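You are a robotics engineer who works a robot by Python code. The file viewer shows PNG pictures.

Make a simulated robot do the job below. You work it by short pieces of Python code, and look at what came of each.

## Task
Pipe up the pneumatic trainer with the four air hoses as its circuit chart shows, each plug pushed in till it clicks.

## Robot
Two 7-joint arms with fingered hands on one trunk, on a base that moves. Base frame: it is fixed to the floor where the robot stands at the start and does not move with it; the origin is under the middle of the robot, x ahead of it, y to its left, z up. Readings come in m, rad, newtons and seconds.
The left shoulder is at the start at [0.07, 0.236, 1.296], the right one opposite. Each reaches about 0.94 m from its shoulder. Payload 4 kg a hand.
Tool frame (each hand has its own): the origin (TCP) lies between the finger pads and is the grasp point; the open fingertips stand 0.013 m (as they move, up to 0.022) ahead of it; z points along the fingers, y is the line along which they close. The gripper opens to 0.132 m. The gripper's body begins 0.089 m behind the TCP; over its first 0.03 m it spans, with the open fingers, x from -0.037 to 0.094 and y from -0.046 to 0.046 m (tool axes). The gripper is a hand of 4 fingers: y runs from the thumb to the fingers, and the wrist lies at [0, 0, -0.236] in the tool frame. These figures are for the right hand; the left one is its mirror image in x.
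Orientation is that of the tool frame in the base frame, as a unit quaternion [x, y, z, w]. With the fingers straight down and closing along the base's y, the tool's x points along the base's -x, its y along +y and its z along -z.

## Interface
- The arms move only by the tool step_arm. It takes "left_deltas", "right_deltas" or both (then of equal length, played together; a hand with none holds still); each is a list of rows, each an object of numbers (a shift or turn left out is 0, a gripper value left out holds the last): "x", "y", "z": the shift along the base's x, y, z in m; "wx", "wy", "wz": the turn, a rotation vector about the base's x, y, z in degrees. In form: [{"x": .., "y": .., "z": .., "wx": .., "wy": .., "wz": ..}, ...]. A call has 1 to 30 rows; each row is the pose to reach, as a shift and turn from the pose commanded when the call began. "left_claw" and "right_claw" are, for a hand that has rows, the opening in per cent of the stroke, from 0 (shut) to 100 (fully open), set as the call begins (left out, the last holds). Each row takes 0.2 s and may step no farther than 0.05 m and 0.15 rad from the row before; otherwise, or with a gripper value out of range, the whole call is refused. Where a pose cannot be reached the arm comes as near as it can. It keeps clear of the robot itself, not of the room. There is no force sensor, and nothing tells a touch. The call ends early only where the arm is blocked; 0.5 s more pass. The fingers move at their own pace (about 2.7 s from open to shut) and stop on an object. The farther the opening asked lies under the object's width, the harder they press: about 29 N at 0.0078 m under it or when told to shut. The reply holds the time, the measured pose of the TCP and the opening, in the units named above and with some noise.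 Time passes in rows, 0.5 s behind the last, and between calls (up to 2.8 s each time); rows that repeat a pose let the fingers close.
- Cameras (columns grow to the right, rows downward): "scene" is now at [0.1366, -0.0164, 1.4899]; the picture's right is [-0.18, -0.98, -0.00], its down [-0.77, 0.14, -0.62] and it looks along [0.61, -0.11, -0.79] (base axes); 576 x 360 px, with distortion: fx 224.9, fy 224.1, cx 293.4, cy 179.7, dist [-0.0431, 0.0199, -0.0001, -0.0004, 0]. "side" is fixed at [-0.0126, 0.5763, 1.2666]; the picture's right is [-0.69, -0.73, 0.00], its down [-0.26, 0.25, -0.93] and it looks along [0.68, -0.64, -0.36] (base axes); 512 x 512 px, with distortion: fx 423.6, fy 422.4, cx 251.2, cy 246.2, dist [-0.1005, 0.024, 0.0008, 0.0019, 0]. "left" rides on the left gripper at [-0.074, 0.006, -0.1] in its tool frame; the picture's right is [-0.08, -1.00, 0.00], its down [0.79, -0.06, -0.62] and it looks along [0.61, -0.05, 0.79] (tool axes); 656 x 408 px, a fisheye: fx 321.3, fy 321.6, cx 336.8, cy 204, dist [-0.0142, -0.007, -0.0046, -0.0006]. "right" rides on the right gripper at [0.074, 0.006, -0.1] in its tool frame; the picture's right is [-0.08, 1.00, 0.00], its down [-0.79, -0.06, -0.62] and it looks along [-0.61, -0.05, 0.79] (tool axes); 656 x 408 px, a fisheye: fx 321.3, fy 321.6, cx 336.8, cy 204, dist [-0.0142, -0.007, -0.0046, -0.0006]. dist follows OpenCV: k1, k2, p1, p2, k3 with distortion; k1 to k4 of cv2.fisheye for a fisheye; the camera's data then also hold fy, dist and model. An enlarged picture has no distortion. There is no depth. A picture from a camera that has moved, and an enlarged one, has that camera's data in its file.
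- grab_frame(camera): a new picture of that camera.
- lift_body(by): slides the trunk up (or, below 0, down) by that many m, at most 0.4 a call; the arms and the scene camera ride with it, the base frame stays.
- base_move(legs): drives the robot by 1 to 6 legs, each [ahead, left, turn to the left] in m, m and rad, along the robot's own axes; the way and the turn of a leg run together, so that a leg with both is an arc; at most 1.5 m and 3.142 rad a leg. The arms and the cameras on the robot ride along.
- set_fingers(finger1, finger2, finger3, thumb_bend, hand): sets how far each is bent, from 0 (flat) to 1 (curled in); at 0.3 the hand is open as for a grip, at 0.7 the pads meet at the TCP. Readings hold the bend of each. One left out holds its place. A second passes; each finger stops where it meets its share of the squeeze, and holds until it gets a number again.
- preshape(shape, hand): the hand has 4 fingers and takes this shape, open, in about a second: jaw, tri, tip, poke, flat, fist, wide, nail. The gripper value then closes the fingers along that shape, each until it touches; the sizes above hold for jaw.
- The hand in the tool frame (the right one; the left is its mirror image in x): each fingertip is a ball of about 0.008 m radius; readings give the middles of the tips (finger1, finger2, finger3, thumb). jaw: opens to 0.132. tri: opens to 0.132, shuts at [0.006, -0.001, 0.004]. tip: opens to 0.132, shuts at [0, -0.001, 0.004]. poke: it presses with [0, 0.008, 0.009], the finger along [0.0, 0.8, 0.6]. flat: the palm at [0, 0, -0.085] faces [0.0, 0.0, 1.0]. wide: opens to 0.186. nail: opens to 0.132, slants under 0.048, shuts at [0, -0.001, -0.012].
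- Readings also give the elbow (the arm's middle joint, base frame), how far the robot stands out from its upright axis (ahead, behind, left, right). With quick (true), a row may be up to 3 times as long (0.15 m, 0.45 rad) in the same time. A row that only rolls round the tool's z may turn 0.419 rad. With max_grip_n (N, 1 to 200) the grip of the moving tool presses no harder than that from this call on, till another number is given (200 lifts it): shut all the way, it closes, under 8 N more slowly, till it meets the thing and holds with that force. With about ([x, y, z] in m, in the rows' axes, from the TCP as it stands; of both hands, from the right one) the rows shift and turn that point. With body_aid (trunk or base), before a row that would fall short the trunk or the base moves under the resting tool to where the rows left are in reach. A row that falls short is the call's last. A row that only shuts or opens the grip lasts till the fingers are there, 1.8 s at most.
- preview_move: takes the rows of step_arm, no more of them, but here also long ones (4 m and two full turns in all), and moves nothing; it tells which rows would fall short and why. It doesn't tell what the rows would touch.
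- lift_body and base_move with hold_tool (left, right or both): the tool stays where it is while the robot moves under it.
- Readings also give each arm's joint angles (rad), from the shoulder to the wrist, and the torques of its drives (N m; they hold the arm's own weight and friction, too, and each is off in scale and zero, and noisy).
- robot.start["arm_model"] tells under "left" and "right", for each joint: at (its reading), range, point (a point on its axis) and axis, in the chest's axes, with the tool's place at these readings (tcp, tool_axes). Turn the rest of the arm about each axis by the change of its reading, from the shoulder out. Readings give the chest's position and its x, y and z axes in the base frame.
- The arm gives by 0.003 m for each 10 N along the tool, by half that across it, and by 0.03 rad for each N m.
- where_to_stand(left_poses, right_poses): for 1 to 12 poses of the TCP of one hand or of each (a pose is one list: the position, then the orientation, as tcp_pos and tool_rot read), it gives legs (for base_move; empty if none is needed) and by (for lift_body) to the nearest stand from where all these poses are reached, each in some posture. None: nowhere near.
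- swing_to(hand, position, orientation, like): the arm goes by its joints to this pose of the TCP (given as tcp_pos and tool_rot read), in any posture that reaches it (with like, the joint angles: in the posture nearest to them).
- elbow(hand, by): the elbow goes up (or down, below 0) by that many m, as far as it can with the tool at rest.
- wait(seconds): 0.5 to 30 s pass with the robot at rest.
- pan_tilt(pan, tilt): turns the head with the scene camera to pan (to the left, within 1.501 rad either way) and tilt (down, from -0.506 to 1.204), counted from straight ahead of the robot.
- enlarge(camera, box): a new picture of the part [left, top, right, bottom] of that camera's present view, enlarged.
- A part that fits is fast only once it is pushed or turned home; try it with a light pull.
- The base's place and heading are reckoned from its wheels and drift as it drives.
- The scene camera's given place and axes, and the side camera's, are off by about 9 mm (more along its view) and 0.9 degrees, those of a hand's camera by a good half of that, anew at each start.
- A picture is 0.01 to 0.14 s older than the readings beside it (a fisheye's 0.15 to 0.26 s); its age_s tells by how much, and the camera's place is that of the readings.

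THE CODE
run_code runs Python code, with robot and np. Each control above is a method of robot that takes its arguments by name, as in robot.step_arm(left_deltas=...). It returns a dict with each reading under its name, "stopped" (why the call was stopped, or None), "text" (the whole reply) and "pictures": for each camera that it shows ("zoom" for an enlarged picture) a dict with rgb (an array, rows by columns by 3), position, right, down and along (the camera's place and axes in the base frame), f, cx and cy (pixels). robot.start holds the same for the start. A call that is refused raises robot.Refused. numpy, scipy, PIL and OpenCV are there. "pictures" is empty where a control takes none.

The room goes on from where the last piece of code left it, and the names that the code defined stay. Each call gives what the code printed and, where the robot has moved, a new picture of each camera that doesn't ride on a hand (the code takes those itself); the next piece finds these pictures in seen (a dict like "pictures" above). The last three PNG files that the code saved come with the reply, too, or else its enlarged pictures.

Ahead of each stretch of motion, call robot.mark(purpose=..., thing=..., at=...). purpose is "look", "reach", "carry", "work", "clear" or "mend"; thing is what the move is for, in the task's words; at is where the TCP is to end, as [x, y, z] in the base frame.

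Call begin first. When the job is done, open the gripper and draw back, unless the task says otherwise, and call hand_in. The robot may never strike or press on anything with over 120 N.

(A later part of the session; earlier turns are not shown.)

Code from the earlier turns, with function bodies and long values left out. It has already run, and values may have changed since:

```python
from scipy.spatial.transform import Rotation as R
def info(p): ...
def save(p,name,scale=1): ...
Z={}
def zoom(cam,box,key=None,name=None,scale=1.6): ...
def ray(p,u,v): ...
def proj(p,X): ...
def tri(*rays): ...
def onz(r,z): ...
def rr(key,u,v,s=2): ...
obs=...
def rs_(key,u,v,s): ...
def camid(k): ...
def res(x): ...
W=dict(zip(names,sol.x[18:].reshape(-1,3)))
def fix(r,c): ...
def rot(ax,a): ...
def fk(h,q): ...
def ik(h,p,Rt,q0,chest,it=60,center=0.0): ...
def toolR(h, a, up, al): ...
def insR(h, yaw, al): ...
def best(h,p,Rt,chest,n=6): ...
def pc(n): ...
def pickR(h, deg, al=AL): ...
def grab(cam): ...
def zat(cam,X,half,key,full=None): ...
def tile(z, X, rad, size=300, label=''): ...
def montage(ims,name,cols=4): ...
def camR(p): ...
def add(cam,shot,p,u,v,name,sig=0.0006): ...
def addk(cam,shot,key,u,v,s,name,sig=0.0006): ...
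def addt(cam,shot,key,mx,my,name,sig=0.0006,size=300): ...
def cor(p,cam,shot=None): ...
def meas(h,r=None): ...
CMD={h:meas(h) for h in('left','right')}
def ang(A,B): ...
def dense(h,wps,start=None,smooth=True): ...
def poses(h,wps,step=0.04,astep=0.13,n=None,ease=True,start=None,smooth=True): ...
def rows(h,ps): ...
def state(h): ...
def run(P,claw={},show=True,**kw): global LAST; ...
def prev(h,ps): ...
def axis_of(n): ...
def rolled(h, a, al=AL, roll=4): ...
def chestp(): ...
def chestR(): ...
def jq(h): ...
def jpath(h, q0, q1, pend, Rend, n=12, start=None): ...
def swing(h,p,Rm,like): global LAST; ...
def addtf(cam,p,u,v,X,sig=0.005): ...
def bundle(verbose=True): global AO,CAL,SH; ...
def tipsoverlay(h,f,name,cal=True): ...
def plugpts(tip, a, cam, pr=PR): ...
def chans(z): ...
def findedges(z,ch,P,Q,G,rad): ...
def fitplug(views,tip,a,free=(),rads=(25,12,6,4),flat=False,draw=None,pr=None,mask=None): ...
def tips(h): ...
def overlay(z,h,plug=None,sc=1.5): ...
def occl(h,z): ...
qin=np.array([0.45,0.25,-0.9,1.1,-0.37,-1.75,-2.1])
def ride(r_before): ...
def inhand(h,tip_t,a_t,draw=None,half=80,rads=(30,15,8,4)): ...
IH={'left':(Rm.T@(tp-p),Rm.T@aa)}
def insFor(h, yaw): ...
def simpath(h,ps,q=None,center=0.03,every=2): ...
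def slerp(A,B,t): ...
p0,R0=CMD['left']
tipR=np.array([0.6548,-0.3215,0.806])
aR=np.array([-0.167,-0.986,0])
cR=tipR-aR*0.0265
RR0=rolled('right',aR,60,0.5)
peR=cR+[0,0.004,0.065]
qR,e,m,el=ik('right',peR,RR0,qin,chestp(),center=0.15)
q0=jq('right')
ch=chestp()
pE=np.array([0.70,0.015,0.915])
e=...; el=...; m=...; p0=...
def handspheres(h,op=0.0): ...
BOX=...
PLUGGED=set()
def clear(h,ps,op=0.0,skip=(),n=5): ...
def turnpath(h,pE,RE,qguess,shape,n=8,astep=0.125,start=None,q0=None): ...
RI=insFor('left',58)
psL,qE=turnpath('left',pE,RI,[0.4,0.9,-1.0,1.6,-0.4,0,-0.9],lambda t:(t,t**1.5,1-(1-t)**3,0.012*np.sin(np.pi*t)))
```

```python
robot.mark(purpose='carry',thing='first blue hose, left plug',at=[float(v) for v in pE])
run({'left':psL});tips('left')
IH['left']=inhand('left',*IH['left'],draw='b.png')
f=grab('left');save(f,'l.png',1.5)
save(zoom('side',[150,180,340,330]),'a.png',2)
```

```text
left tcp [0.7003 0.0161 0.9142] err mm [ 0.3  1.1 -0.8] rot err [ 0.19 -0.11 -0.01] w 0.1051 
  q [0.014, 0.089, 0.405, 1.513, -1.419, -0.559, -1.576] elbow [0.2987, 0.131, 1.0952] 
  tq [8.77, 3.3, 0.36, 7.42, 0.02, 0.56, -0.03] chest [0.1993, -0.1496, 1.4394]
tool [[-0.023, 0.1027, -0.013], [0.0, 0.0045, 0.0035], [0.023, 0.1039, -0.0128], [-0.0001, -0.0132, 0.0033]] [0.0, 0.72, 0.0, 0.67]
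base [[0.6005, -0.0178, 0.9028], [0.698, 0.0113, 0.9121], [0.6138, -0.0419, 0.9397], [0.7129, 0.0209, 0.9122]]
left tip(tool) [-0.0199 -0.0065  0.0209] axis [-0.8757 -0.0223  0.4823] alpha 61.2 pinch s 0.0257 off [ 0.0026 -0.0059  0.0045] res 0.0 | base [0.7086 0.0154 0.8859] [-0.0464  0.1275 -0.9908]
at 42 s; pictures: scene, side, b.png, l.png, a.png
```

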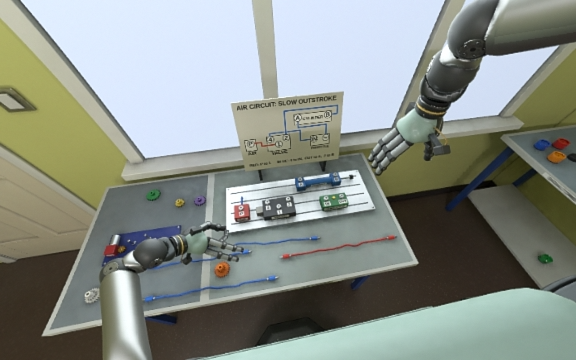

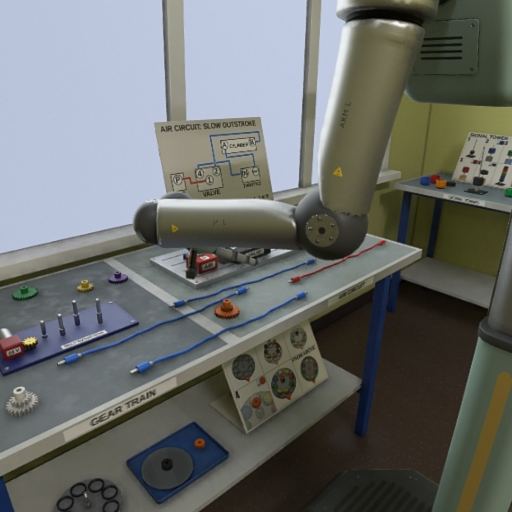

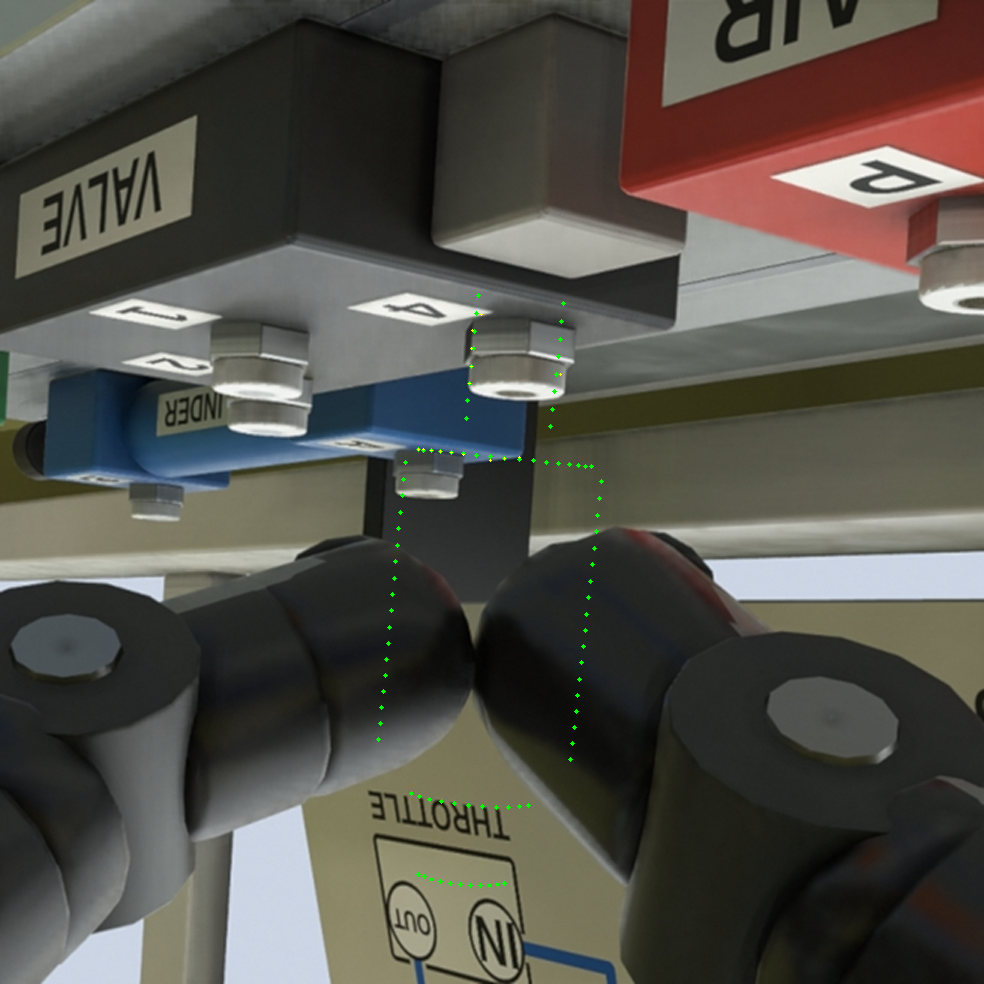

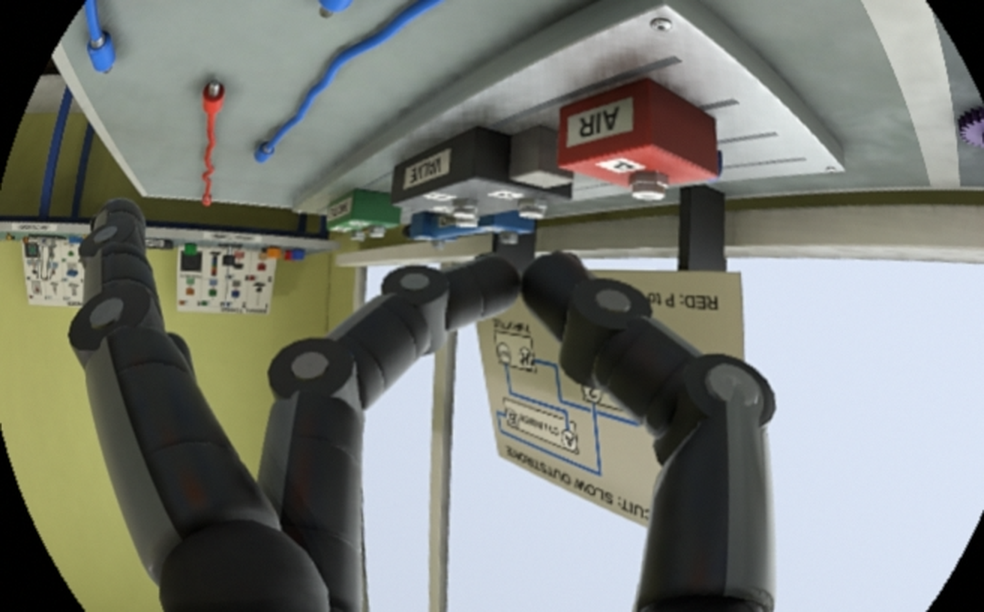

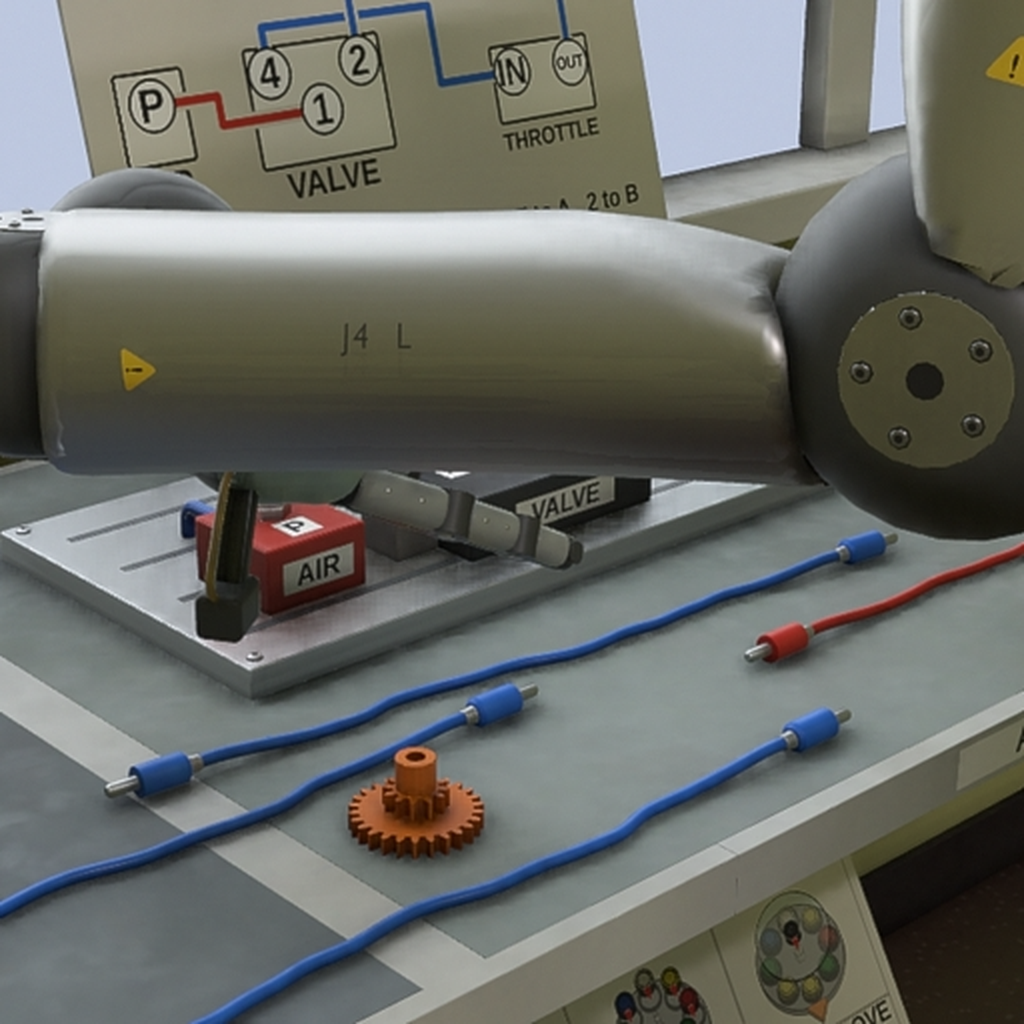

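```python
def toolcam(z,h):
    # picture's camera in the tool frame (with the fitted mounting error)
    sx=1 if h=='right' else -1
    al=np.array([-0.61*sx,-0.05,0.79]);Rc=camR(z)
    q=dict(z);q['position']=np.array([0.074*sx,0.006,-0.1]);q['right'],q['down'],q['along']=CT[h].T
    return cor(q,h)
CT={}
for h in('left','right'):
    p,Rm=meas(h);g_=grab(h);CT[h]=Rm.T@camR(g_);print(h,Rm.T@(g_['position']-p),CT[h].T)
def onx(r,x=0): o,d=r;return o+d*(x-o[0])/d[0]
for key,cs,s in[('lh',[(243,430),(865,475)],1.5),('w1',[(238,321),(480,333)],1)]:
    z=toolcam(Z[key],'left');B=[onx(ray(z,u/s,v/s)) for u,v in cs];print(key,z['f'],B)
    t0=np.array([-0.020,-0.003 if key=='w1' else 0.002,0.024]);a0=np.array([-0.78,0,0.62])
    mk=(lambda P,G,tip,a:np.where((G==1)&(((tip-P)@a)>0.0205),0,1.)) if key=='w1' else None
    if key=='w1': t0=np.array([-0.0189,-0.0051,0.0268])
    tt,at,_,e=fitplug([z],t0,a0,mask=mk,rads=(30,15,8,4));print(tt,at,e)
    for b in B:
        s_=(tt-b)@at;o_=tt-at*s_-b;print('  s',round(s_,4),'off',o_,np.hypot(o_[0],o_[2]).round(4),np.linalg.norm(o_).round(4))
    if key=='lh':
        tt,at,_,e=fitplug([z],t0,a0,mask=lambda P,G,tip,a:np.where((G==1)&(((tip-P)@a)>0.0205),0,1.),rads=(30,15,8,4));print('masked',tt,at,e)
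save(np.hstack([Z['lh']['rgb'],Z['w1']['rgb']]),'a.png')
```

```text
left [-0.0717  0.0052 -0.1009] [[-0.0772 -0.997   0.0014]
 [ 0.7855 -0.0617 -0.6157]
 [ 0.614  -0.0464  0.788 ]]
right [ 0.0727  0.0061 -0.0985] [[-0.08    0.9968  0.0007]
 [-0.7862 -0.0627 -0.6148]
 [-0.6128 -0.0497  0.7887]]
lh 1253.9 [array([0.    , 0.0187, 0.0051]), array([ 0.    , -0.0238,  0.0049])]
[-0.0176  0.0011  0.0257] [-0.7761  0.003   0.6306] 0.0913192165072153
  s 0.0267 off [ 0.0031 -0.0178  0.0039] 0.0049 0.0184
  s 0.0269 off [0.0033 0.0248 0.0039] 0.0051 0.0253
masked [-0.0176  0.0011  0.0257] [-0.7769  0.0042  0.6297] 0.03405785983651311
w1 1248.6 [array([0.    , 0.0071, 0.005 ]), array([ 0.    , -0.018 ,  0.0058])]
[-0.0183 -0.0044  0.0271] [-0.802   0.0074  0.5973] 0.05067023247161038
  s 0.0278 off [ 0.004  -0.0117  0.0056] 0.0069 0.0136
  s 0.0275 off [0.0038 0.0134 0.0049] 0.0062 0.0148
at 42 s; pictures: a.png
```

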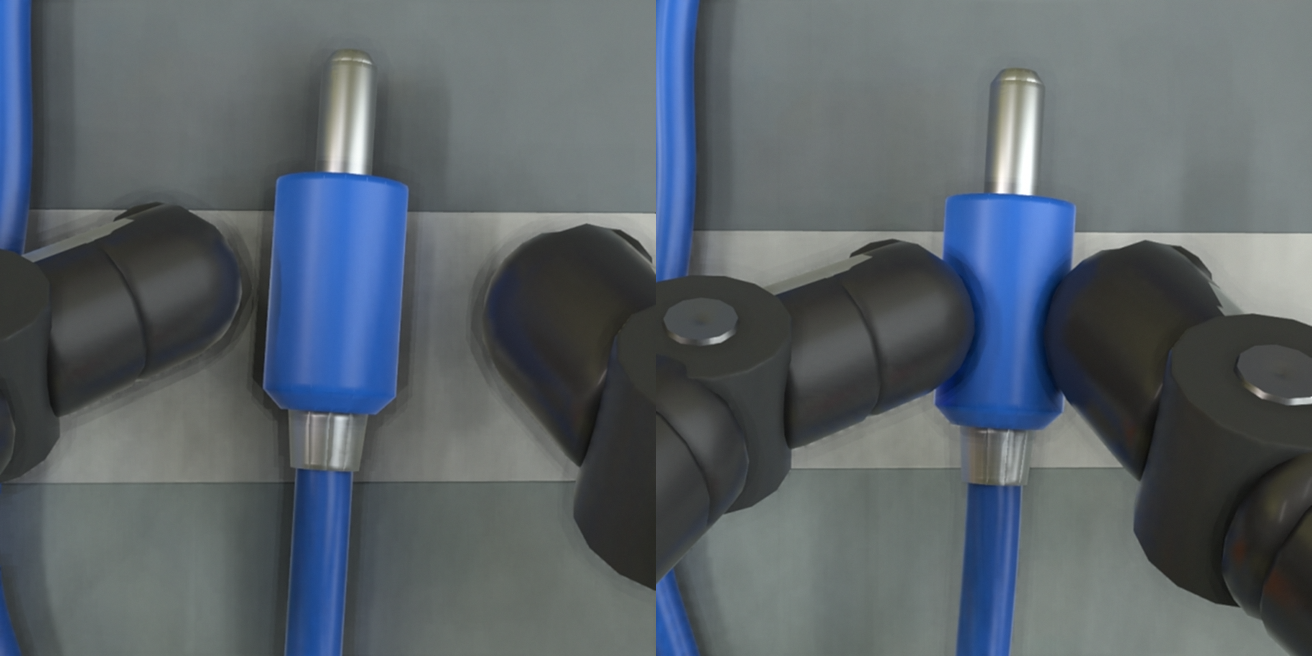

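```python
def handspheres(h,op=0.0,shape='nail',od=0.0):
    S=[]
    def chain(pts,r0,r1,nm):
        pts=np.array(pts)
        for i in range(len(pts)-1):
            for t in np.linspace(0,1,4): S.append((*(pts[i]+(pts[i+1]-pts[i])*t),r0+(r1-r0)*(i+t)/(len(pts)-1),nm))
    od=SPARE
    for x,nm in((0.023,'f1'),(-0.023,'f3')): chain([(x,0.103-0.016*od,-0.012+0.012*od),(x,0.068-0.004*od,-0.052+0.004*od),(x,0.03,-0.092)],0.0085,0.0115,nm)
    chain([(0,0.012+op,-0.011),(0,0.033+op,-0.014),(0,0.058+op*.6,-0.042),(0,0.03,-0.092)],0.0085,0.0115,'f2')
    chain([(0,-0.015-op,-0.013),(0,-0.038-op,-0.019),(0,-0.056-op*.6,-0.046),(0,-0.03,-0.092)],0.01,0.012,'th')
    S+=[(0,0,-0.125,0.044,'palm'),(0.018,0.02,-0.105,0.022,'palm'),(-0.018,0.02,-0.105,0.022,'palm'),(0.018,-0.02,-0.105,0.022,'palm'),(-0.018,-0.02,-0.105,0.022,'palm'),(0,0,-0.18,0.043,'wr'),(0,0,-0.236,0.055,'wr'),(0.079,0.006,-0.106,0.019,'cam'),(0.055,0.006,-0.106,0.008,'cam')]
    A=np.array([s[:4] for s in S],float)
    if h=='left': A[:,0]*=-1
    return A,[s[4] for s in S]
SPARE=0.0
import io,contextlib
def mincl(h,p,Rm,own):
    A,nm=handspheres(h);X=p+A[:,:3]@Rm.T;B=dict(BOX)
    for k in obs:
        if k!=own: B['port'+k]=(W[k]-[.009,.009,.02],W[k]+[.009,.009,0.031 if k in PLUGGED else 0])
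    d=min((np.linalg.norm(np.maximum(np.maximum(np.array(lo)-X,X-np.array(hi)),0),axis=1)-A[:,3]).min() for lo,hi in B.values())
    s=np.clip((X-[0.986,0,0.885])@[0.245,0,0.97],0,0.3);Y=np.array([0.986,0,0.885])+np.outer(s,[0.245,0,0.97]);Y[:,1]=np.clip(X[:,1],-0.49,-0.068)
    return min(d,(np.linalg.norm(X-Y,axis=1)-A[:,3]).min())
PIN=np.array([0,-0.0015,-0.012])
yaws=list(range(-90,91,15));print(yaws)
for al,camup in[(90,True),(78,True),(65,False),(55,False)]:
    print('alpha',al,'cam up' if camup else 'cam down')
    for h,ports in[('left',['2','A','4','P','1']),('right',['B','A','OUT','IN','1'])]:
        for n in ports:
            out=[]
            for y in yaws:
                Rm=insR(h,y,al)
                if camup: Rm=Rm@np.diag([-1,-1,1])
                out.append(round(mincl(h,W[n]+[0,0,0.013]-Rm@PIN,Rm,n)*1e3))
            print(' ',h,n.ljust(3),out)
```

```text
[-90, -75, -60, -45, -30, -15, 0, 15, 30, 45, 60, 75, 90]
alpha 90 cam up
  left 2   [-34, -30, -8, 7, -7, -8, -8, -10, -10, -15, -19, -26, -29]
  left A   [-30, -19, -23, -28, -18, -8, -1, -16, -31, -30, -30, -21, -6]
  left 4   [-33, -30, -19, -15, -8, -7, -8, -7, -8, -12, -16, -27, -31]
  left P   [-31, -29, -18, -15, -1, 14, 14, -7, -7, 15, 15, 15, 15]
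  left 1   [-33, -18, 1, 2, 4, -3, -7, -8, -8, -9, -15, -15, -24]
  right B   [-9, -8, -6, -4, -3, -14, -31, -27, -26, -17, -28, -31, -30]
  right A   [-30, -19, -22, -29, -19, -10, -7, -15, -31, -31, -30, -23, -2]
  right OUT [-7, -6, 1, 14, 14, 14, 10, 3, 2, -2, -15, -18, -32]
  right IN  [-13, -12, -14, -9, -9, -8, -7, -6, 9, 15, 4, -18, -32]
  right 1   [-33, -20, -7, 0, -4, -4, 0, 7, 4, 1, -15, -15, -22]
alpha 78 cam up
  left 2   [7, 6, 13, 8, -6, -6, -6, -9, -10, -9, -7, -7, -4]
  left A   [5, 5, -6, -6, 0, 5, 7, -2, -7, -7, -7, -7, -4]
  left 4   [-4, -7, 4, 5, 3, -6, -8, -4, 0, 3, -2, -7, -8]
  left P   [-7, -6, 5, 5, 12, 15, 15, 15, 15, 15, 15, 15, 15]
  left 1   [6, 7, 5, 4, 5, -2, -4, -4, -4, -1, 1, 3, 4]
  right B   [-6, 0, 11, 8, 6, -3, -7, -6, -5, 1, 5, -3, -7]
  right A   [-4, -7, -7, -5, -1, -4, -6, -6, -7, -7, -1, 5, 3]
  right OUT [-7, -6, 3, 15, 15, 15, 12, 8, 7, 9, 5, 4, 4]
  right IN  [-6, -6, -6, -5, -3, -1, -2, 0, 13, 15, 15, 10, 6]
  right 1   [6, 3, 2, 5, 5, 6, 7, 11, 5, 4, 5, 5, 5]
alpha 65 cam down
  left 2   [2, -4, -8, -4, 6, 6, 9, 14, 13, 9, -12, -19, -19]
  left A   [-19, -19, -5, -1, -19, -4, -4, -2, -19, -19, -9, 9, 6]
  left 4   [-10, -12, -19, 0, -5, -9, -4, -4, -4, 8, 4, -19, -19]
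  left P   [-19, -19, -18, 8, 1, -8, -4, -4, 2, 11, 16, 16, 16]
  left 1   [9, 9, 8, 7, 5, 8, 11, 12, 7, 6, 8, 1, -15]
  right B   [-4, -6, -4, 9, 9, -9, -19, -19, -19, -3, -7, -19, -19]
  right A   [-19, -12, -4, -9, -8, 9, 9, -14, -19, -19, -5, -8, -5]
  right OUT [9, 9, 9, 16, 16, 3, 2, 3, 2, 3, -4, -4, -4]
  right IN  [9, 6, 9, 15, 13, 12, 14, 16, 16, 9, -4, -6, -8]
  right 1   [9, 9, 9, 6, 6, 0, 1, 1, -3, 4, 6, -8, -15]
alpha 55 cam down
  left 2   [5, -1, -8, -2, 7, 7, 11, 16, 16, 16, -2, -5, -5]
  left A   [-5, -9, -3, -2, -9, -2, -2, 2, -7, -14, -2, 16, 7]
  left 4   [0, -1, -5, 7, 0, -7, -2, -2, -1, 8, 9, -5, -12]
  left P   [-12, -5, -4, 13, 1, -8, -2, -2, 5, 16, 16, 16, 16]
  left 1   [16, 14, 10, 7, 5, 9, 15, 12, 7, 7, 9, 9, -5]
  right B   [-2, -7, -2, 7, 16, -1, -17, -4, -15, 0, -4, -7, -7]
  right A   [-5, -3, -2, -8, -2, 15, 16, -4, -15, -5, -3, -9, -5]
  right OUT [16, 16, 16, 16, 16, 4, 6, 7, 7, 10, -2, -2, -2]
  right IN  [16, 13, 16, 16, 15, 15, 16, 16, 16, 12, -2, -2, -3]
  right 1   [16, 14, 10, 7, 7, 3, 4, 4, -1, 7, 10, -2, -5]
at 42 s; pictures: none, as the robot has not moved
```

```python
zs=cor(zat('side',[0.70,0.10,0.807],42,'s1'),'side')
t0=onz(ray(cor(zoom('side',[150,180,340,330]),'side'),107/2,792/2),0.807);print(t0)
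tp,aa,_,e=fitplug([zs],t0,[0.05,1,0],flat=True,draw='a.png',rads=(16,8,4,3));print(tp,aa,e)
r_=ray(zs,*proj(zs,tp));tpL=onz(r_,0.807);print(tpL)
aL=aa.copy();cL=tpL-aL*0.026
for al in(90,60,40,33):
    Rm=rolled('left',aL,al,2 if al==90 else 9);print(al,ik('left',cL+[0,0,.004]-Rm@PIN,Rm,qin,chestp(),center=0.15))
    Rm=rolled('right',aR,al,2 if al==90 else 9);print(al,ik('right',cR+[0,0,.004]-Rm@PIN,Rm,qin,chestp(),center=0.15))
```

```text
[0.705  0.1361 0.807 ]
[0.717  0.1292 0.7999] [ 0.0958  0.9954 -0.0004] 0.1180136777161721
[0.7059 0.136  0.807 ]
90 (array([ 0.3561,  0.2662, -0.1636,  1.0776, -1.1794, -1.2421, -2.0244]), np.float64(3.6025765200263045e-05), np.float64(0.28665321863629356), array([0.4126, 0.1734, 1.1354]))
90 (array([ 0.1807,  0.066 , -0.1628,  1.296 , -0.9865, -1.4442, -1.8457]), np.float64(3.5041677332627606e-05), np.float64(0.46741287201296194), array([ 0.3592, -0.402 ,  1.1047]))
60 (array([ 0.5368,  0.1983, -0.6512,  0.8746, -0.9831, -1.5456, -1.8658]), np.float64(3.062067260707743e-05), np.float64(0.46156362633076187), array([0.4637, 0.1367, 1.1571]))
60 (array([ 0.4533, -0.0189, -0.5424,  0.8644, -0.7311, -1.748 , -1.812 ]), np.float64(4.0504366678030425e-05), np.float64(0.25913625815725094), array([ 0.4424, -0.3613,  1.1404]))
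40 (array([ 0.675 ,  0.0538, -1.0473,  0.554 , -0.83  , -1.5844, -1.7751]), np.float64(2.0914076476330304e-05), np.float64(0.4227402146159187), array([0.4961, 0.0785, 1.1782]))
40 (array([ 0.6571, -0.236 , -0.9307,  0.2979, -0.1932, -1.6895, -2.1219]), np.float64(7.434150556032623e-05), np.float64(0.16542407841376378), array([ 0.4836, -0.2784,  1.1894]))
33 (array([ 0.6869, -0.0218, -1.1695,  0.4247, -0.623 , -1.596 , -1.905 ]), np.float64(4.967030808936067e-05), np.float64(0.37958333586503507), array([0.4955, 0.0505, 1.1801]))
33 (array([ 0.6745, -0.3334, -1.0422,  0.1178,  0.001 , -1.6831, -2.2691]), np.float64(0.020926364108737817), np.float64(0.06804315881408102), array([ 0.4669, -0.2879,  1.1721]))
at 42 s; pictures: a.png
```

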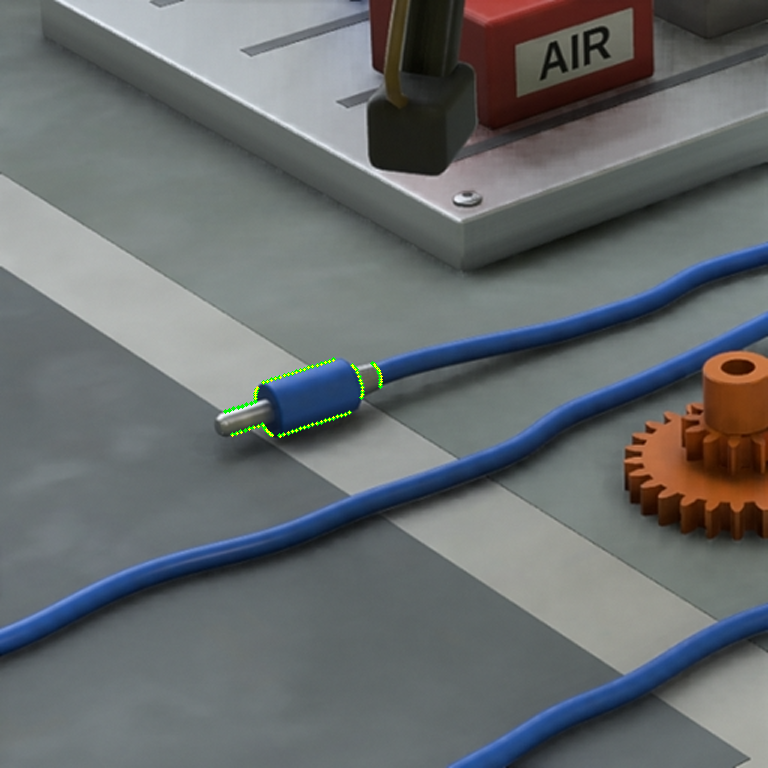

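```python
aG=rot([0,0,1],np.radians(-3))@aL
RV=rolled('left',aG,90,2);pV=cL+[0,0,0.045]-RV@PIN
ps,qE=turnpath('left',pV,RV,[0.36,0.27,-0.16,1.08,-1.18,-1.24,-2.02],lambda t:(t,t,t*t,0))
print(len(ps),qE);prev('left',ps);clear('left',ps)
robot.mark(purpose='mend',thing='first blue hose, left plug',at=[float(v) for v in cL-RV@PIN])
LAST=robot.preshape(shape='nail',hand='left')
run({'left':ps},{'left':19},max_grip_n=6);tips('left')
zl=cor(zat('left',cL,70,'lk'),'left')
tp,aa,_,e=fitplug([zl],tpL,aL,flat=True,draw='a.png',rads=(45,25,12,6,4));print(tp,aa,e)
save(grab('left'),'l.png',1.5)
```

```text
11 [ 0.2879  0.0651  0.203   1.2441 -1.2064 -1.5812 -2.2963]
every row is in reach
left fingertips at the last pose, as now bent (base frame): [[0.604, 0.148, 0.857], [0.697, 0.111, 0.837], [0.596, 0.103, 0.857], [0.714, 0.109, 0.837]]
left clear: [('hub', 34, 'f3', 8), ('table', 43, 'th', 10), ('gear', 43, 'f3', 10), ('board', 71, 'th', 10), ('pins', 91, 'cam', 10)]
left tcp [0.7019 0.1102 0.8405] err mm [ 0.4 -0.2  0.4] rot err [-0.26  0.29  0.23] w 0.0264 
  q [0.618, 0.541, -0.789, 1.194, -1.398, -0.752, -1.447] elbow [0.4635, 0.2473, 1.1988] 
  tq [15.15, 3.85, 5.91, 5.51, -0.23, -0.13, 0.06] chest [0.1996, -0.1487, 1.44]
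tool [[-0.0237, 0.101, -0.0102], [0.0005, 0.0185, -0.0107], [0.0239, 0.1008, -0.0111], [-0.0003, -0.024, -0.013]] [0.02, 0.69, 0.01, 0.5]
base [[0.6058, 0.1482, 0.8545], [0.684, 0.1124, 0.8519], [0.5992, 0.1011, 0.8557], [0.7262, 0.107, 0.8525]]
[0.7043 0.1377 0.8073] [0.0959 0.9954 0.0001] 0.1343204346511176
at 46 s; pictures: scene, side, a.png, l.png
```

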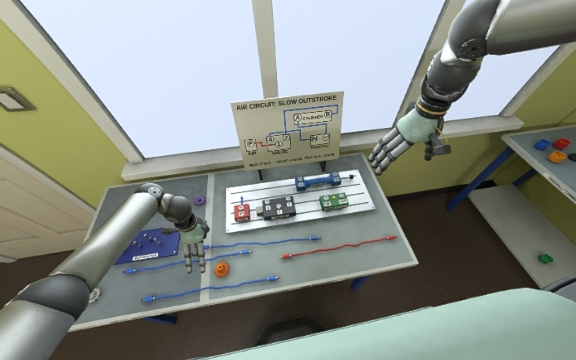

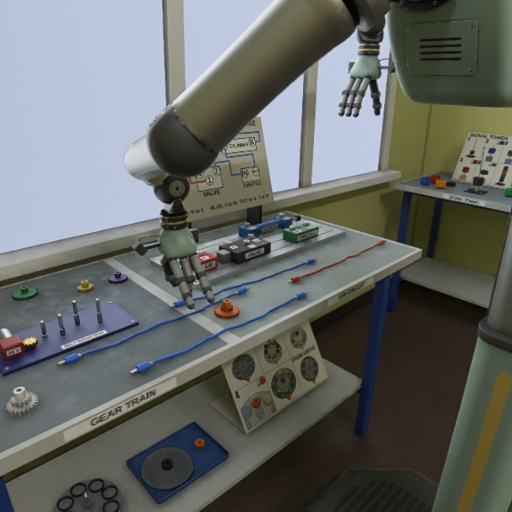

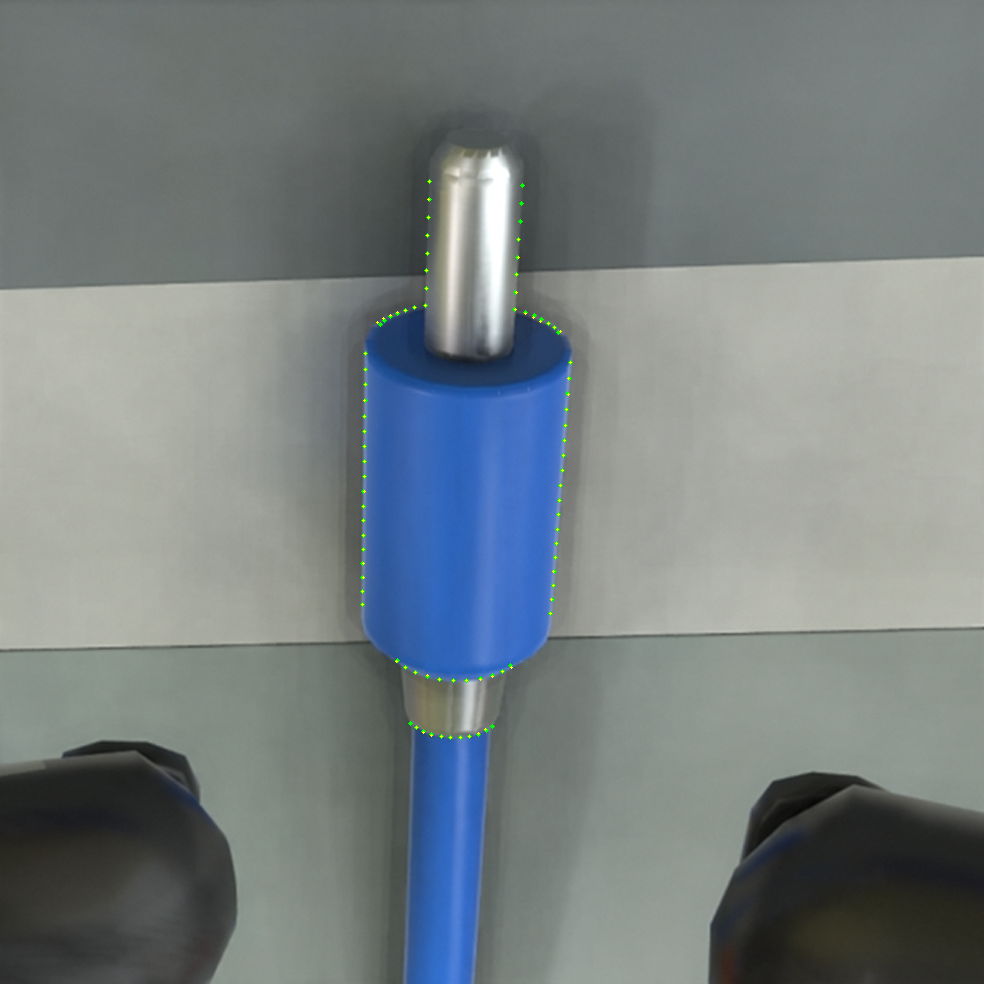

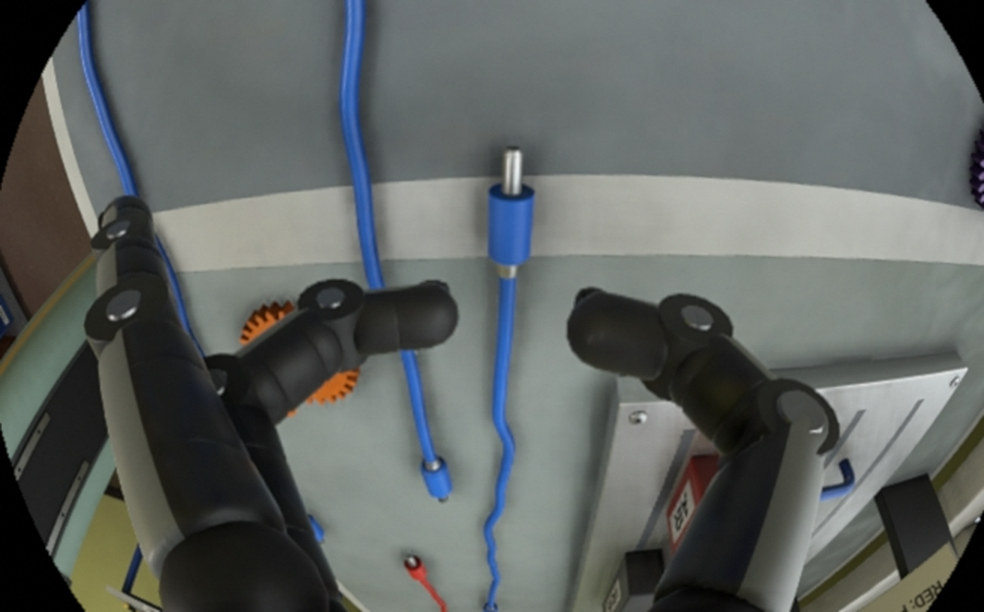

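```python
tip=tp.copy();tip[2]=0.8068;a=aa.copy()
PIN=np.array([0,-0.002,-0.012])
c_=tip-a*0.0255;c_[2]=0.8088
RV=rolled('left',aG,90,1.5);pg=c_-RV@PIN
run({'left':poses('left',[(pg,RV)],n=5)},{'left':15});tips('left')
def inhand(h,tip_t,a_t,draw=None,half=80,rads=(30,15,8,4),smax=0.019):
    sx=1 if h=='right' else -1
    f_=grab(h);ft_=toolcam(f_,h);u,v=proj(ft_,tip_t-a_t*0.021);v=min(max(v,half),408-half)
    z0=zoom(h,[round(u-half),round(v-half),round(u+half),round(v+half)],'ih');z=toolcam(z0,h)
    mk=lambda P,G,tip,a:np.where((G==1)&(((tip-P)@a)>smax),0,1.)
    tt,at,_,e=fitplug([z],tip_t,a_t,mask=mk,draw=draw,rads=rads)
    ft=np.array(LAST[h+'_fingertips']);m=(ft[1]+ft[3])/2;m[0]=0;s=(tt-m)@at;off=tt-at*s-m
    p,Rm=meas(h)
    print(h,'tip(tool)',tt,'axis',at,'alpha',np.degrees(np.arctan2(sx*at[0],at[2])).round(1),'pinch s',round(s,4),'off',off,np.hypot(off[0],off[2]).round(4),'gap',round(ft[1,1]-ft[3,1],4),'res',round(e,2),'| base',p+Rm@tt,Rm@at)
    return tt,at
p,Rm=meas('left');IH['left']=inhand('left',Rm.T@(tip-p),Rm.T@a,draw='a.png',smax=1)
zs=zat('side',pg+[-0.02,0.0,0.015],42,'sf');save(zs,'b.png',2)
```

```text
left tcp [0.6994 0.1125 0.7979] err mm [-0.2 -0.2  1. ] rot err [ 0.16  0.03 -0.1 ] w 0.0197 
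  q [0.59, 0.52, -0.843, 1.098, -1.222, -0.737, -1.585] elbow [0.4554, 0.2392, 1.1919] 
  tq [14.63, 4.41, 4.76, 4.58, -0.13, -0.21, -0.02] chest [0.1991, -0.1489, 1.44]
tool [[-0.0226, 0.1017, -0.0113], [-0.0003, 0.0186, -0.0098], [0.0227, 0.1002, -0.0095], [0.0002, -0.0202, -0.0132]] [0.01, 0.7, 0.03, 0.53]
base [[0.6026, 0.15, 0.812], [0.6813, 0.1155, 0.8082], [0.5972, 0.105, 0.8101], [0.7197, 0.1092, 0.8105]]
left tip(tool) [-0.0263 -0.0017 -0.009 ] axis [-0.9987  0.0512 -0.0019] alpha 90.1 pinch s 0.0262 off [-0.0001 -0.0022  0.0026] 0.0026 gap 0.0388 res 0.17 | base [0.7052 0.1382 0.8069] [0.0988 0.9951 0.0055]
at 47 s; pictures: scene, side, a.png, b.png
```

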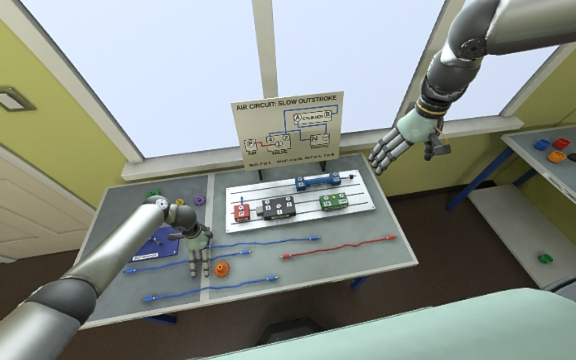

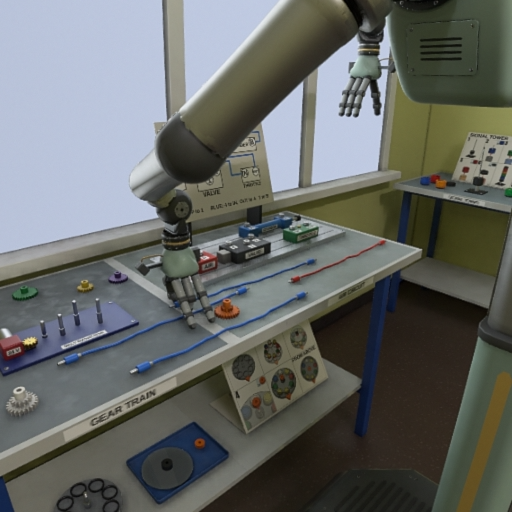

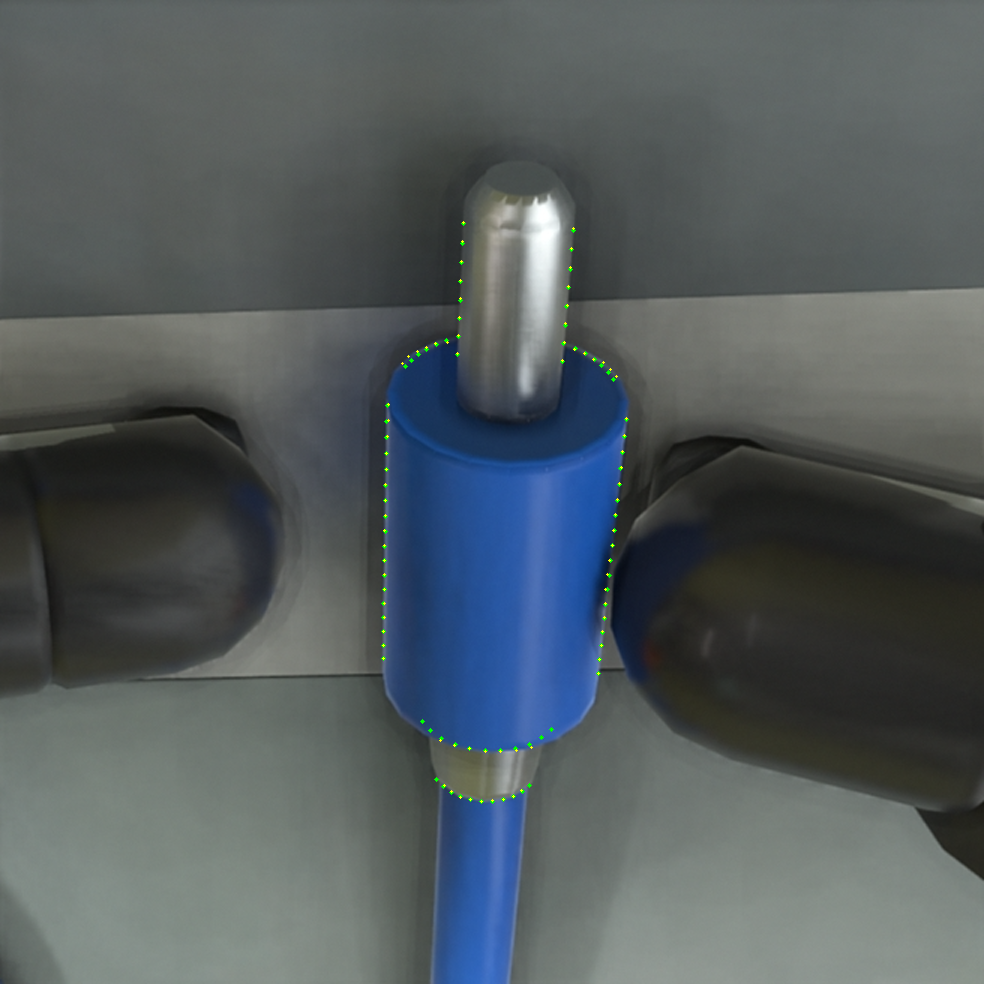

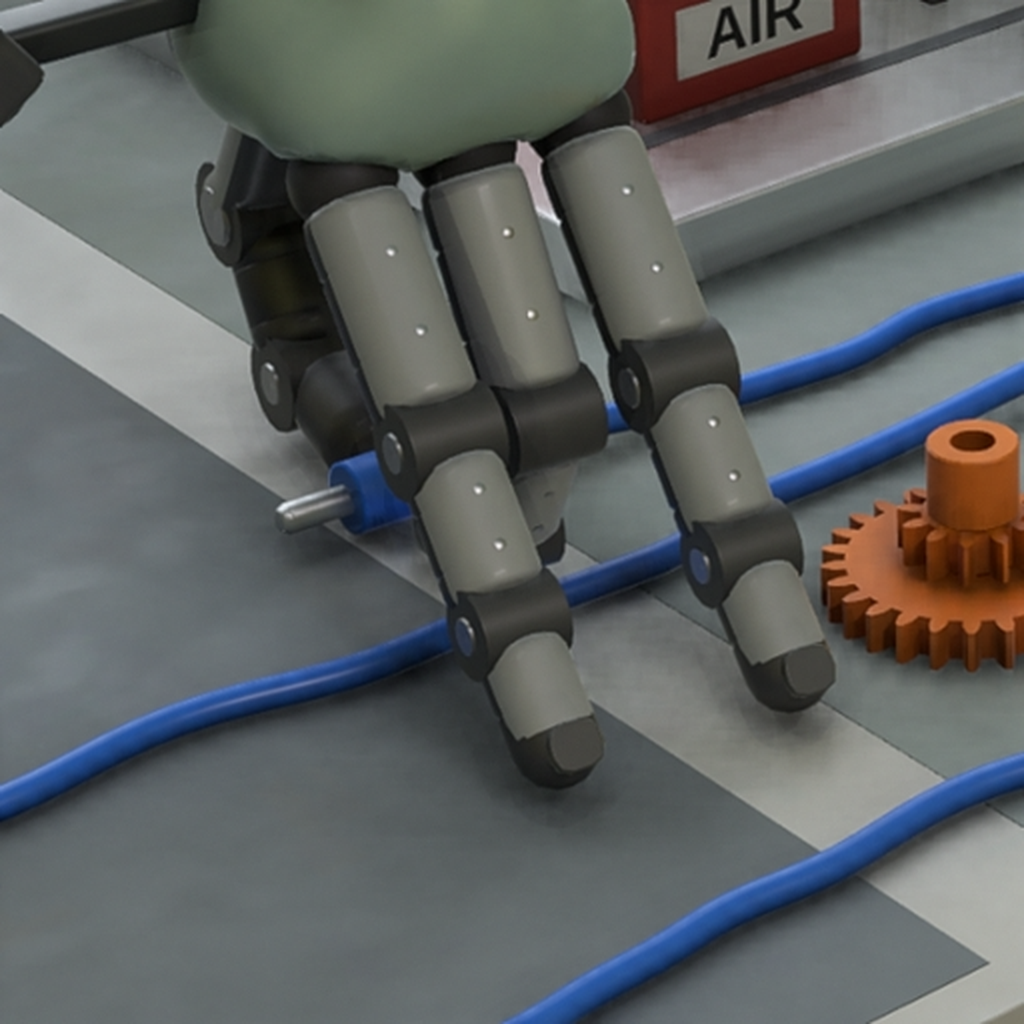

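```python
pg=pg+RV@np.array([0,-0.0015,0])
run({'left':[(pg,RV)]},{'left':0},max_grip_n=6);tips('left');print(LAST['time_s'])
IH['left']=inhand('left',*IH['left'],draw='a.png')
```

```text
left tcp [0.7017 0.1123 0.7971] err mm [ 0.6 -0.2  0.3] rot err [ 0.23 -0.06  0.06] w 0.0103 
  q [0.592, 0.517, -0.843, 1.094, -1.222, -0.738, -1.587] elbow [0.4561, 0.2368, 1.1934] 
  tq [13.47, 4.7, 4.71, 4.91, -0.27, -0.12, 0.04] chest [0.1992, -0.1489, 1.44]
tool [[-0.0222, 0.1008, -0.0111], [0.0007, 0.0131, -0.0105], [0.0231, 0.0987, -0.0097], [0.0004, -0.0151, -0.0116]] [0.02, 0.72, 0.03, 0.57]
base [[0.6056, 0.149, 0.8109], [0.6889, 0.1134, 0.8079], [0.601, 0.1038, 0.8093], [0.7169, 0.1096, 0.8083]]
48.2
left tip(tool) [-0.0146 -0.0058  0.006 ] axis [-0.9903 -0.1005  0.0961] alpha 84.5 pinch s 0.0166 off [ 0.0018 -0.0031  0.0155] 0.0156 gap 0.0282 res 0.0 | base [0.7094 0.126  0.791 ] [ 0.2423  0.9656 -0.0949]
at 48 s; pictures: scene, side, a.png
```

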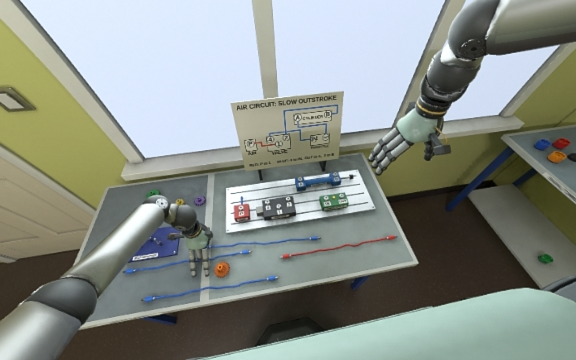

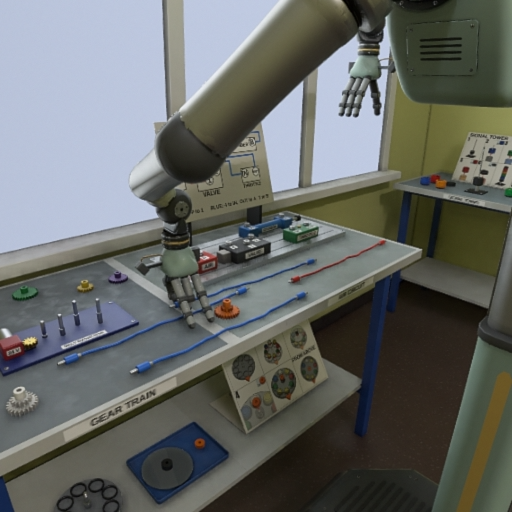

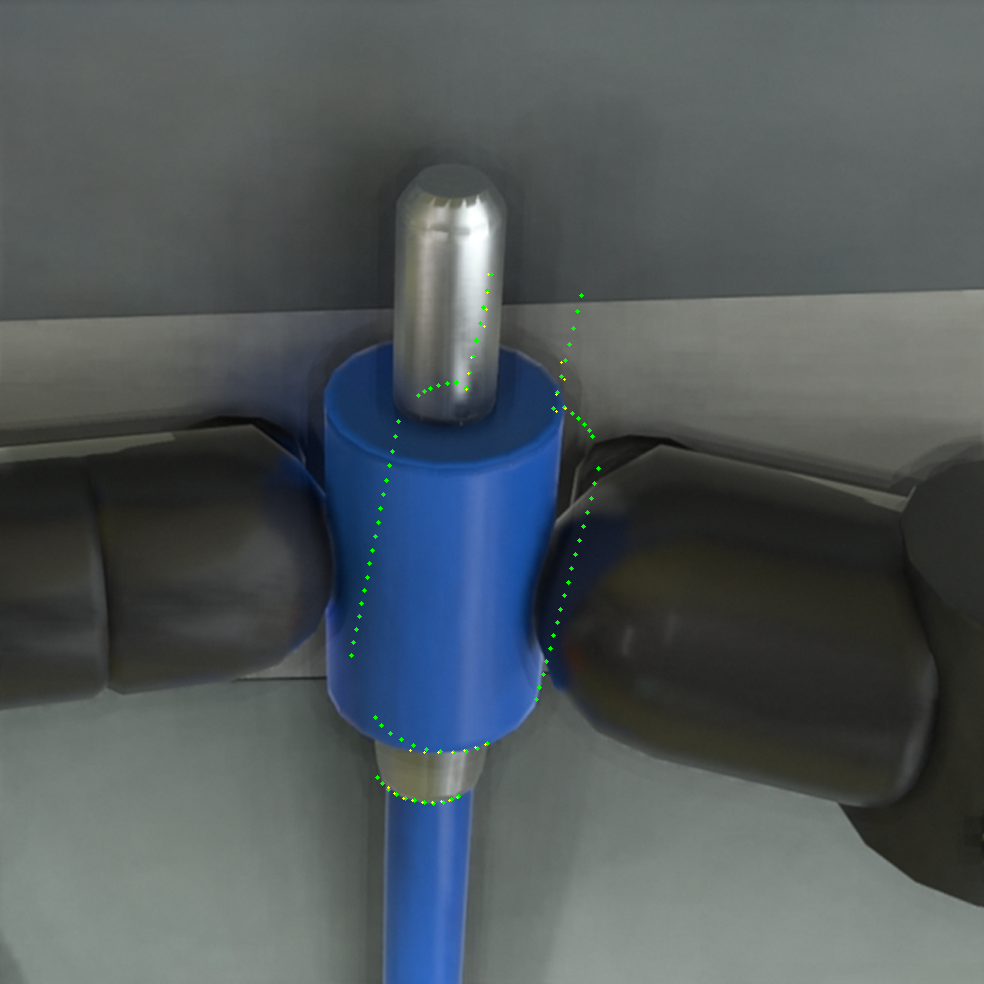

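```python
def score(z,tip,a,mk):
    ch=chans(z);P,Q,G=plugpts(tip,a,z);E,n,w=findedges(z,ch,P,Q,G,3);w=w*mk(P,G,tip,a)
    r_=np.abs(((proj(z,P)-E)*n).sum(1));return float((w*(r_<1.0)).sum())
def inhand(h,tip_t,a_t,draw=None,half=80,smax=0.019,alphas=(0,),z0=None):
    sx=1 if h=='right' else -1
    if z0 is None:
        f_=grab(h);ft_=toolcam(f_,h);u,v=proj(ft_,tip_t-a_t*0.021);v=min(max(v,half),408-half)
        z0=zoom(h,[round(u-half),round(v-half),round(u+half),round(v+half)],'ih')
    z=toolcam(z0,h)
    mk=lambda P,G,tip,a:np.where((G==1)&(((tip-P)@a)>smax),0,1.)
    ft=np.array(LAST[h+'_fingertips']);m=(ft[1]+ft[3])/2;m[0]=0
    c0=tip_t-a_t*0.026;best_=None
    for da in alphas:
      a2=rot([0,1,0],sx*np.radians(da))@a_t
      for y in (c0[1],m[1]+0.0008,m[1]+0.0025,m[1]-0.001):
        c2=c0.copy();c2[1]=y
        tt,at,_,e=fitplug([z],c2+a2*0.026,a2,mask=mk,rads=(24,12,6,4))
        sc=score(z,tt,at,mk)
        if best_ is None or sc>best_[0]: best_=(sc,tt,at)
        if sc>48: break
      if best_[0]>48: break
    tt,at,_,e=fitplug([z],best_[1],best_[2],mask=mk,draw=draw,rads=(4,))
    s=(tt-m)@at;off=tt-at*s-m;p,Rm=meas(h)
    print(h,'tip(tool)',tt,'axis',at,'alpha',np.degrees(np.arctan2(sx*at[0],at[2])).round(1),'pinch s',round(s,4),'off',off,np.hypot(off[0],off[2]).round(4),'gap',round(ft[1,1]-ft[3,1],4),'score',best_[0],'| base',p+Rm@tt,Rm@at)
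    return tt,at
IH['left']=inhand('left',np.array([-0.0263,0.001,-0.009]),np.array([-0.9987,0.04,0]),draw='a.png')
def pivot(h,c_,a,th_end=55,n=10,z0=0.8091):
    out=[]
    for t in np.linspace(0,1,n+1)[1:]:
        t=0.5*t+0.5*(3*t*t-2*t**3);th=th_end*t;s,c=np.sin(np.radians(th)),np.cos(np.radians(th))
        rho=np.degrees(np.arcsin((0.023*s+0.002*c+0.0005)/0.118))
        Rm=rolled(h,a,90-th,max(rho,1.5))
        zt=max(10.8*c+5.7*s,11.5 if th>40 else 0)*1e-3+0.0005*min(th/15,1)
        z=z0+(zt-0.0108)+0.015*(np.sin(np.radians(max(rho,1.5)))-0.026)
        out.append((np.array([c_[0],c_[1],z])-Rm@PIN,Rm))
    return out
cP=CMD['left'][0]+CMD['left'][1]@PIN
psP=pivot('left',cP,aG)
print([(p+Rm@PIN)[2].round(4) for p,Rm in psP]);prev('left',psP);clear('left',psP);simpath('left',psP)
```

```text
left tip(tool) [-0.0264  0.0013 -0.0089] axis [-0.9985  0.0549 -0.0008] alpha 90.0 pinch s 0.0265 off [0.     0.0009 0.0021] 0.0021 gap 0.0282 score 33.0 | base [0.7045 0.1386 0.8062] [0.0923 0.9957 0.006 ]
[np.float64(0.8097), np.float64(0.8104), np.float64(0.8113), np.float64(0.8119), np.float64(0.8123), np.float64(0.8125), np.float64(0.8125), np.float64(0.8123), np.float64(0.8124), np.float64(0.8125)]
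every row is in reach
left fingertips at the last pose, as now bent (base frame): [[0.608, 0.141, 0.848], [0.689, 0.116, 0.814], [0.6, 0.117, 0.81], [0.716, 0.11, 0.81]]
left clear: [('table', 0, 'th', 9), ('gear', 8, 'f3', 9), ('hub', 12, 'f3', 9), ('board', 16, 'palm', 9), ('air', 49, 'palm', 9)]
0 [ 0.62  0.49 -0.88  1.06 -1.23 -0.79 -1.56] e 0.0 m 0.24 [0.47 0.23 1.19]
2 [ 0.67  0.4  -0.97  1.   -1.28 -0.96 -1.45] e 0.0 m 0.18 [0.48 0.2  1.19]
4 [ 0.71  0.26 -1.05  0.83 -1.32 -1.17 -1.38] e 0.0 m 0.15 [0.5  0.15 1.19]
6 [ 0.74  0.11 -1.12  0.6  -1.23 -1.35 -1.43] e 0.0 m 0.24 [0.51 0.1  1.19]
8 [ 0.75 -0.01 -1.21  0.41 -1.01 -1.45 -1.59] e 0.0 m 0.37 [0.51 0.05 1.19]
9 [ 0.74 -0.04 -1.23  0.36 -0.89 -1.49 -1.69] e 0.0 m 0.32 [0.51 0.04 1.19]
at 48 s; pictures: scene, side, a.png
```

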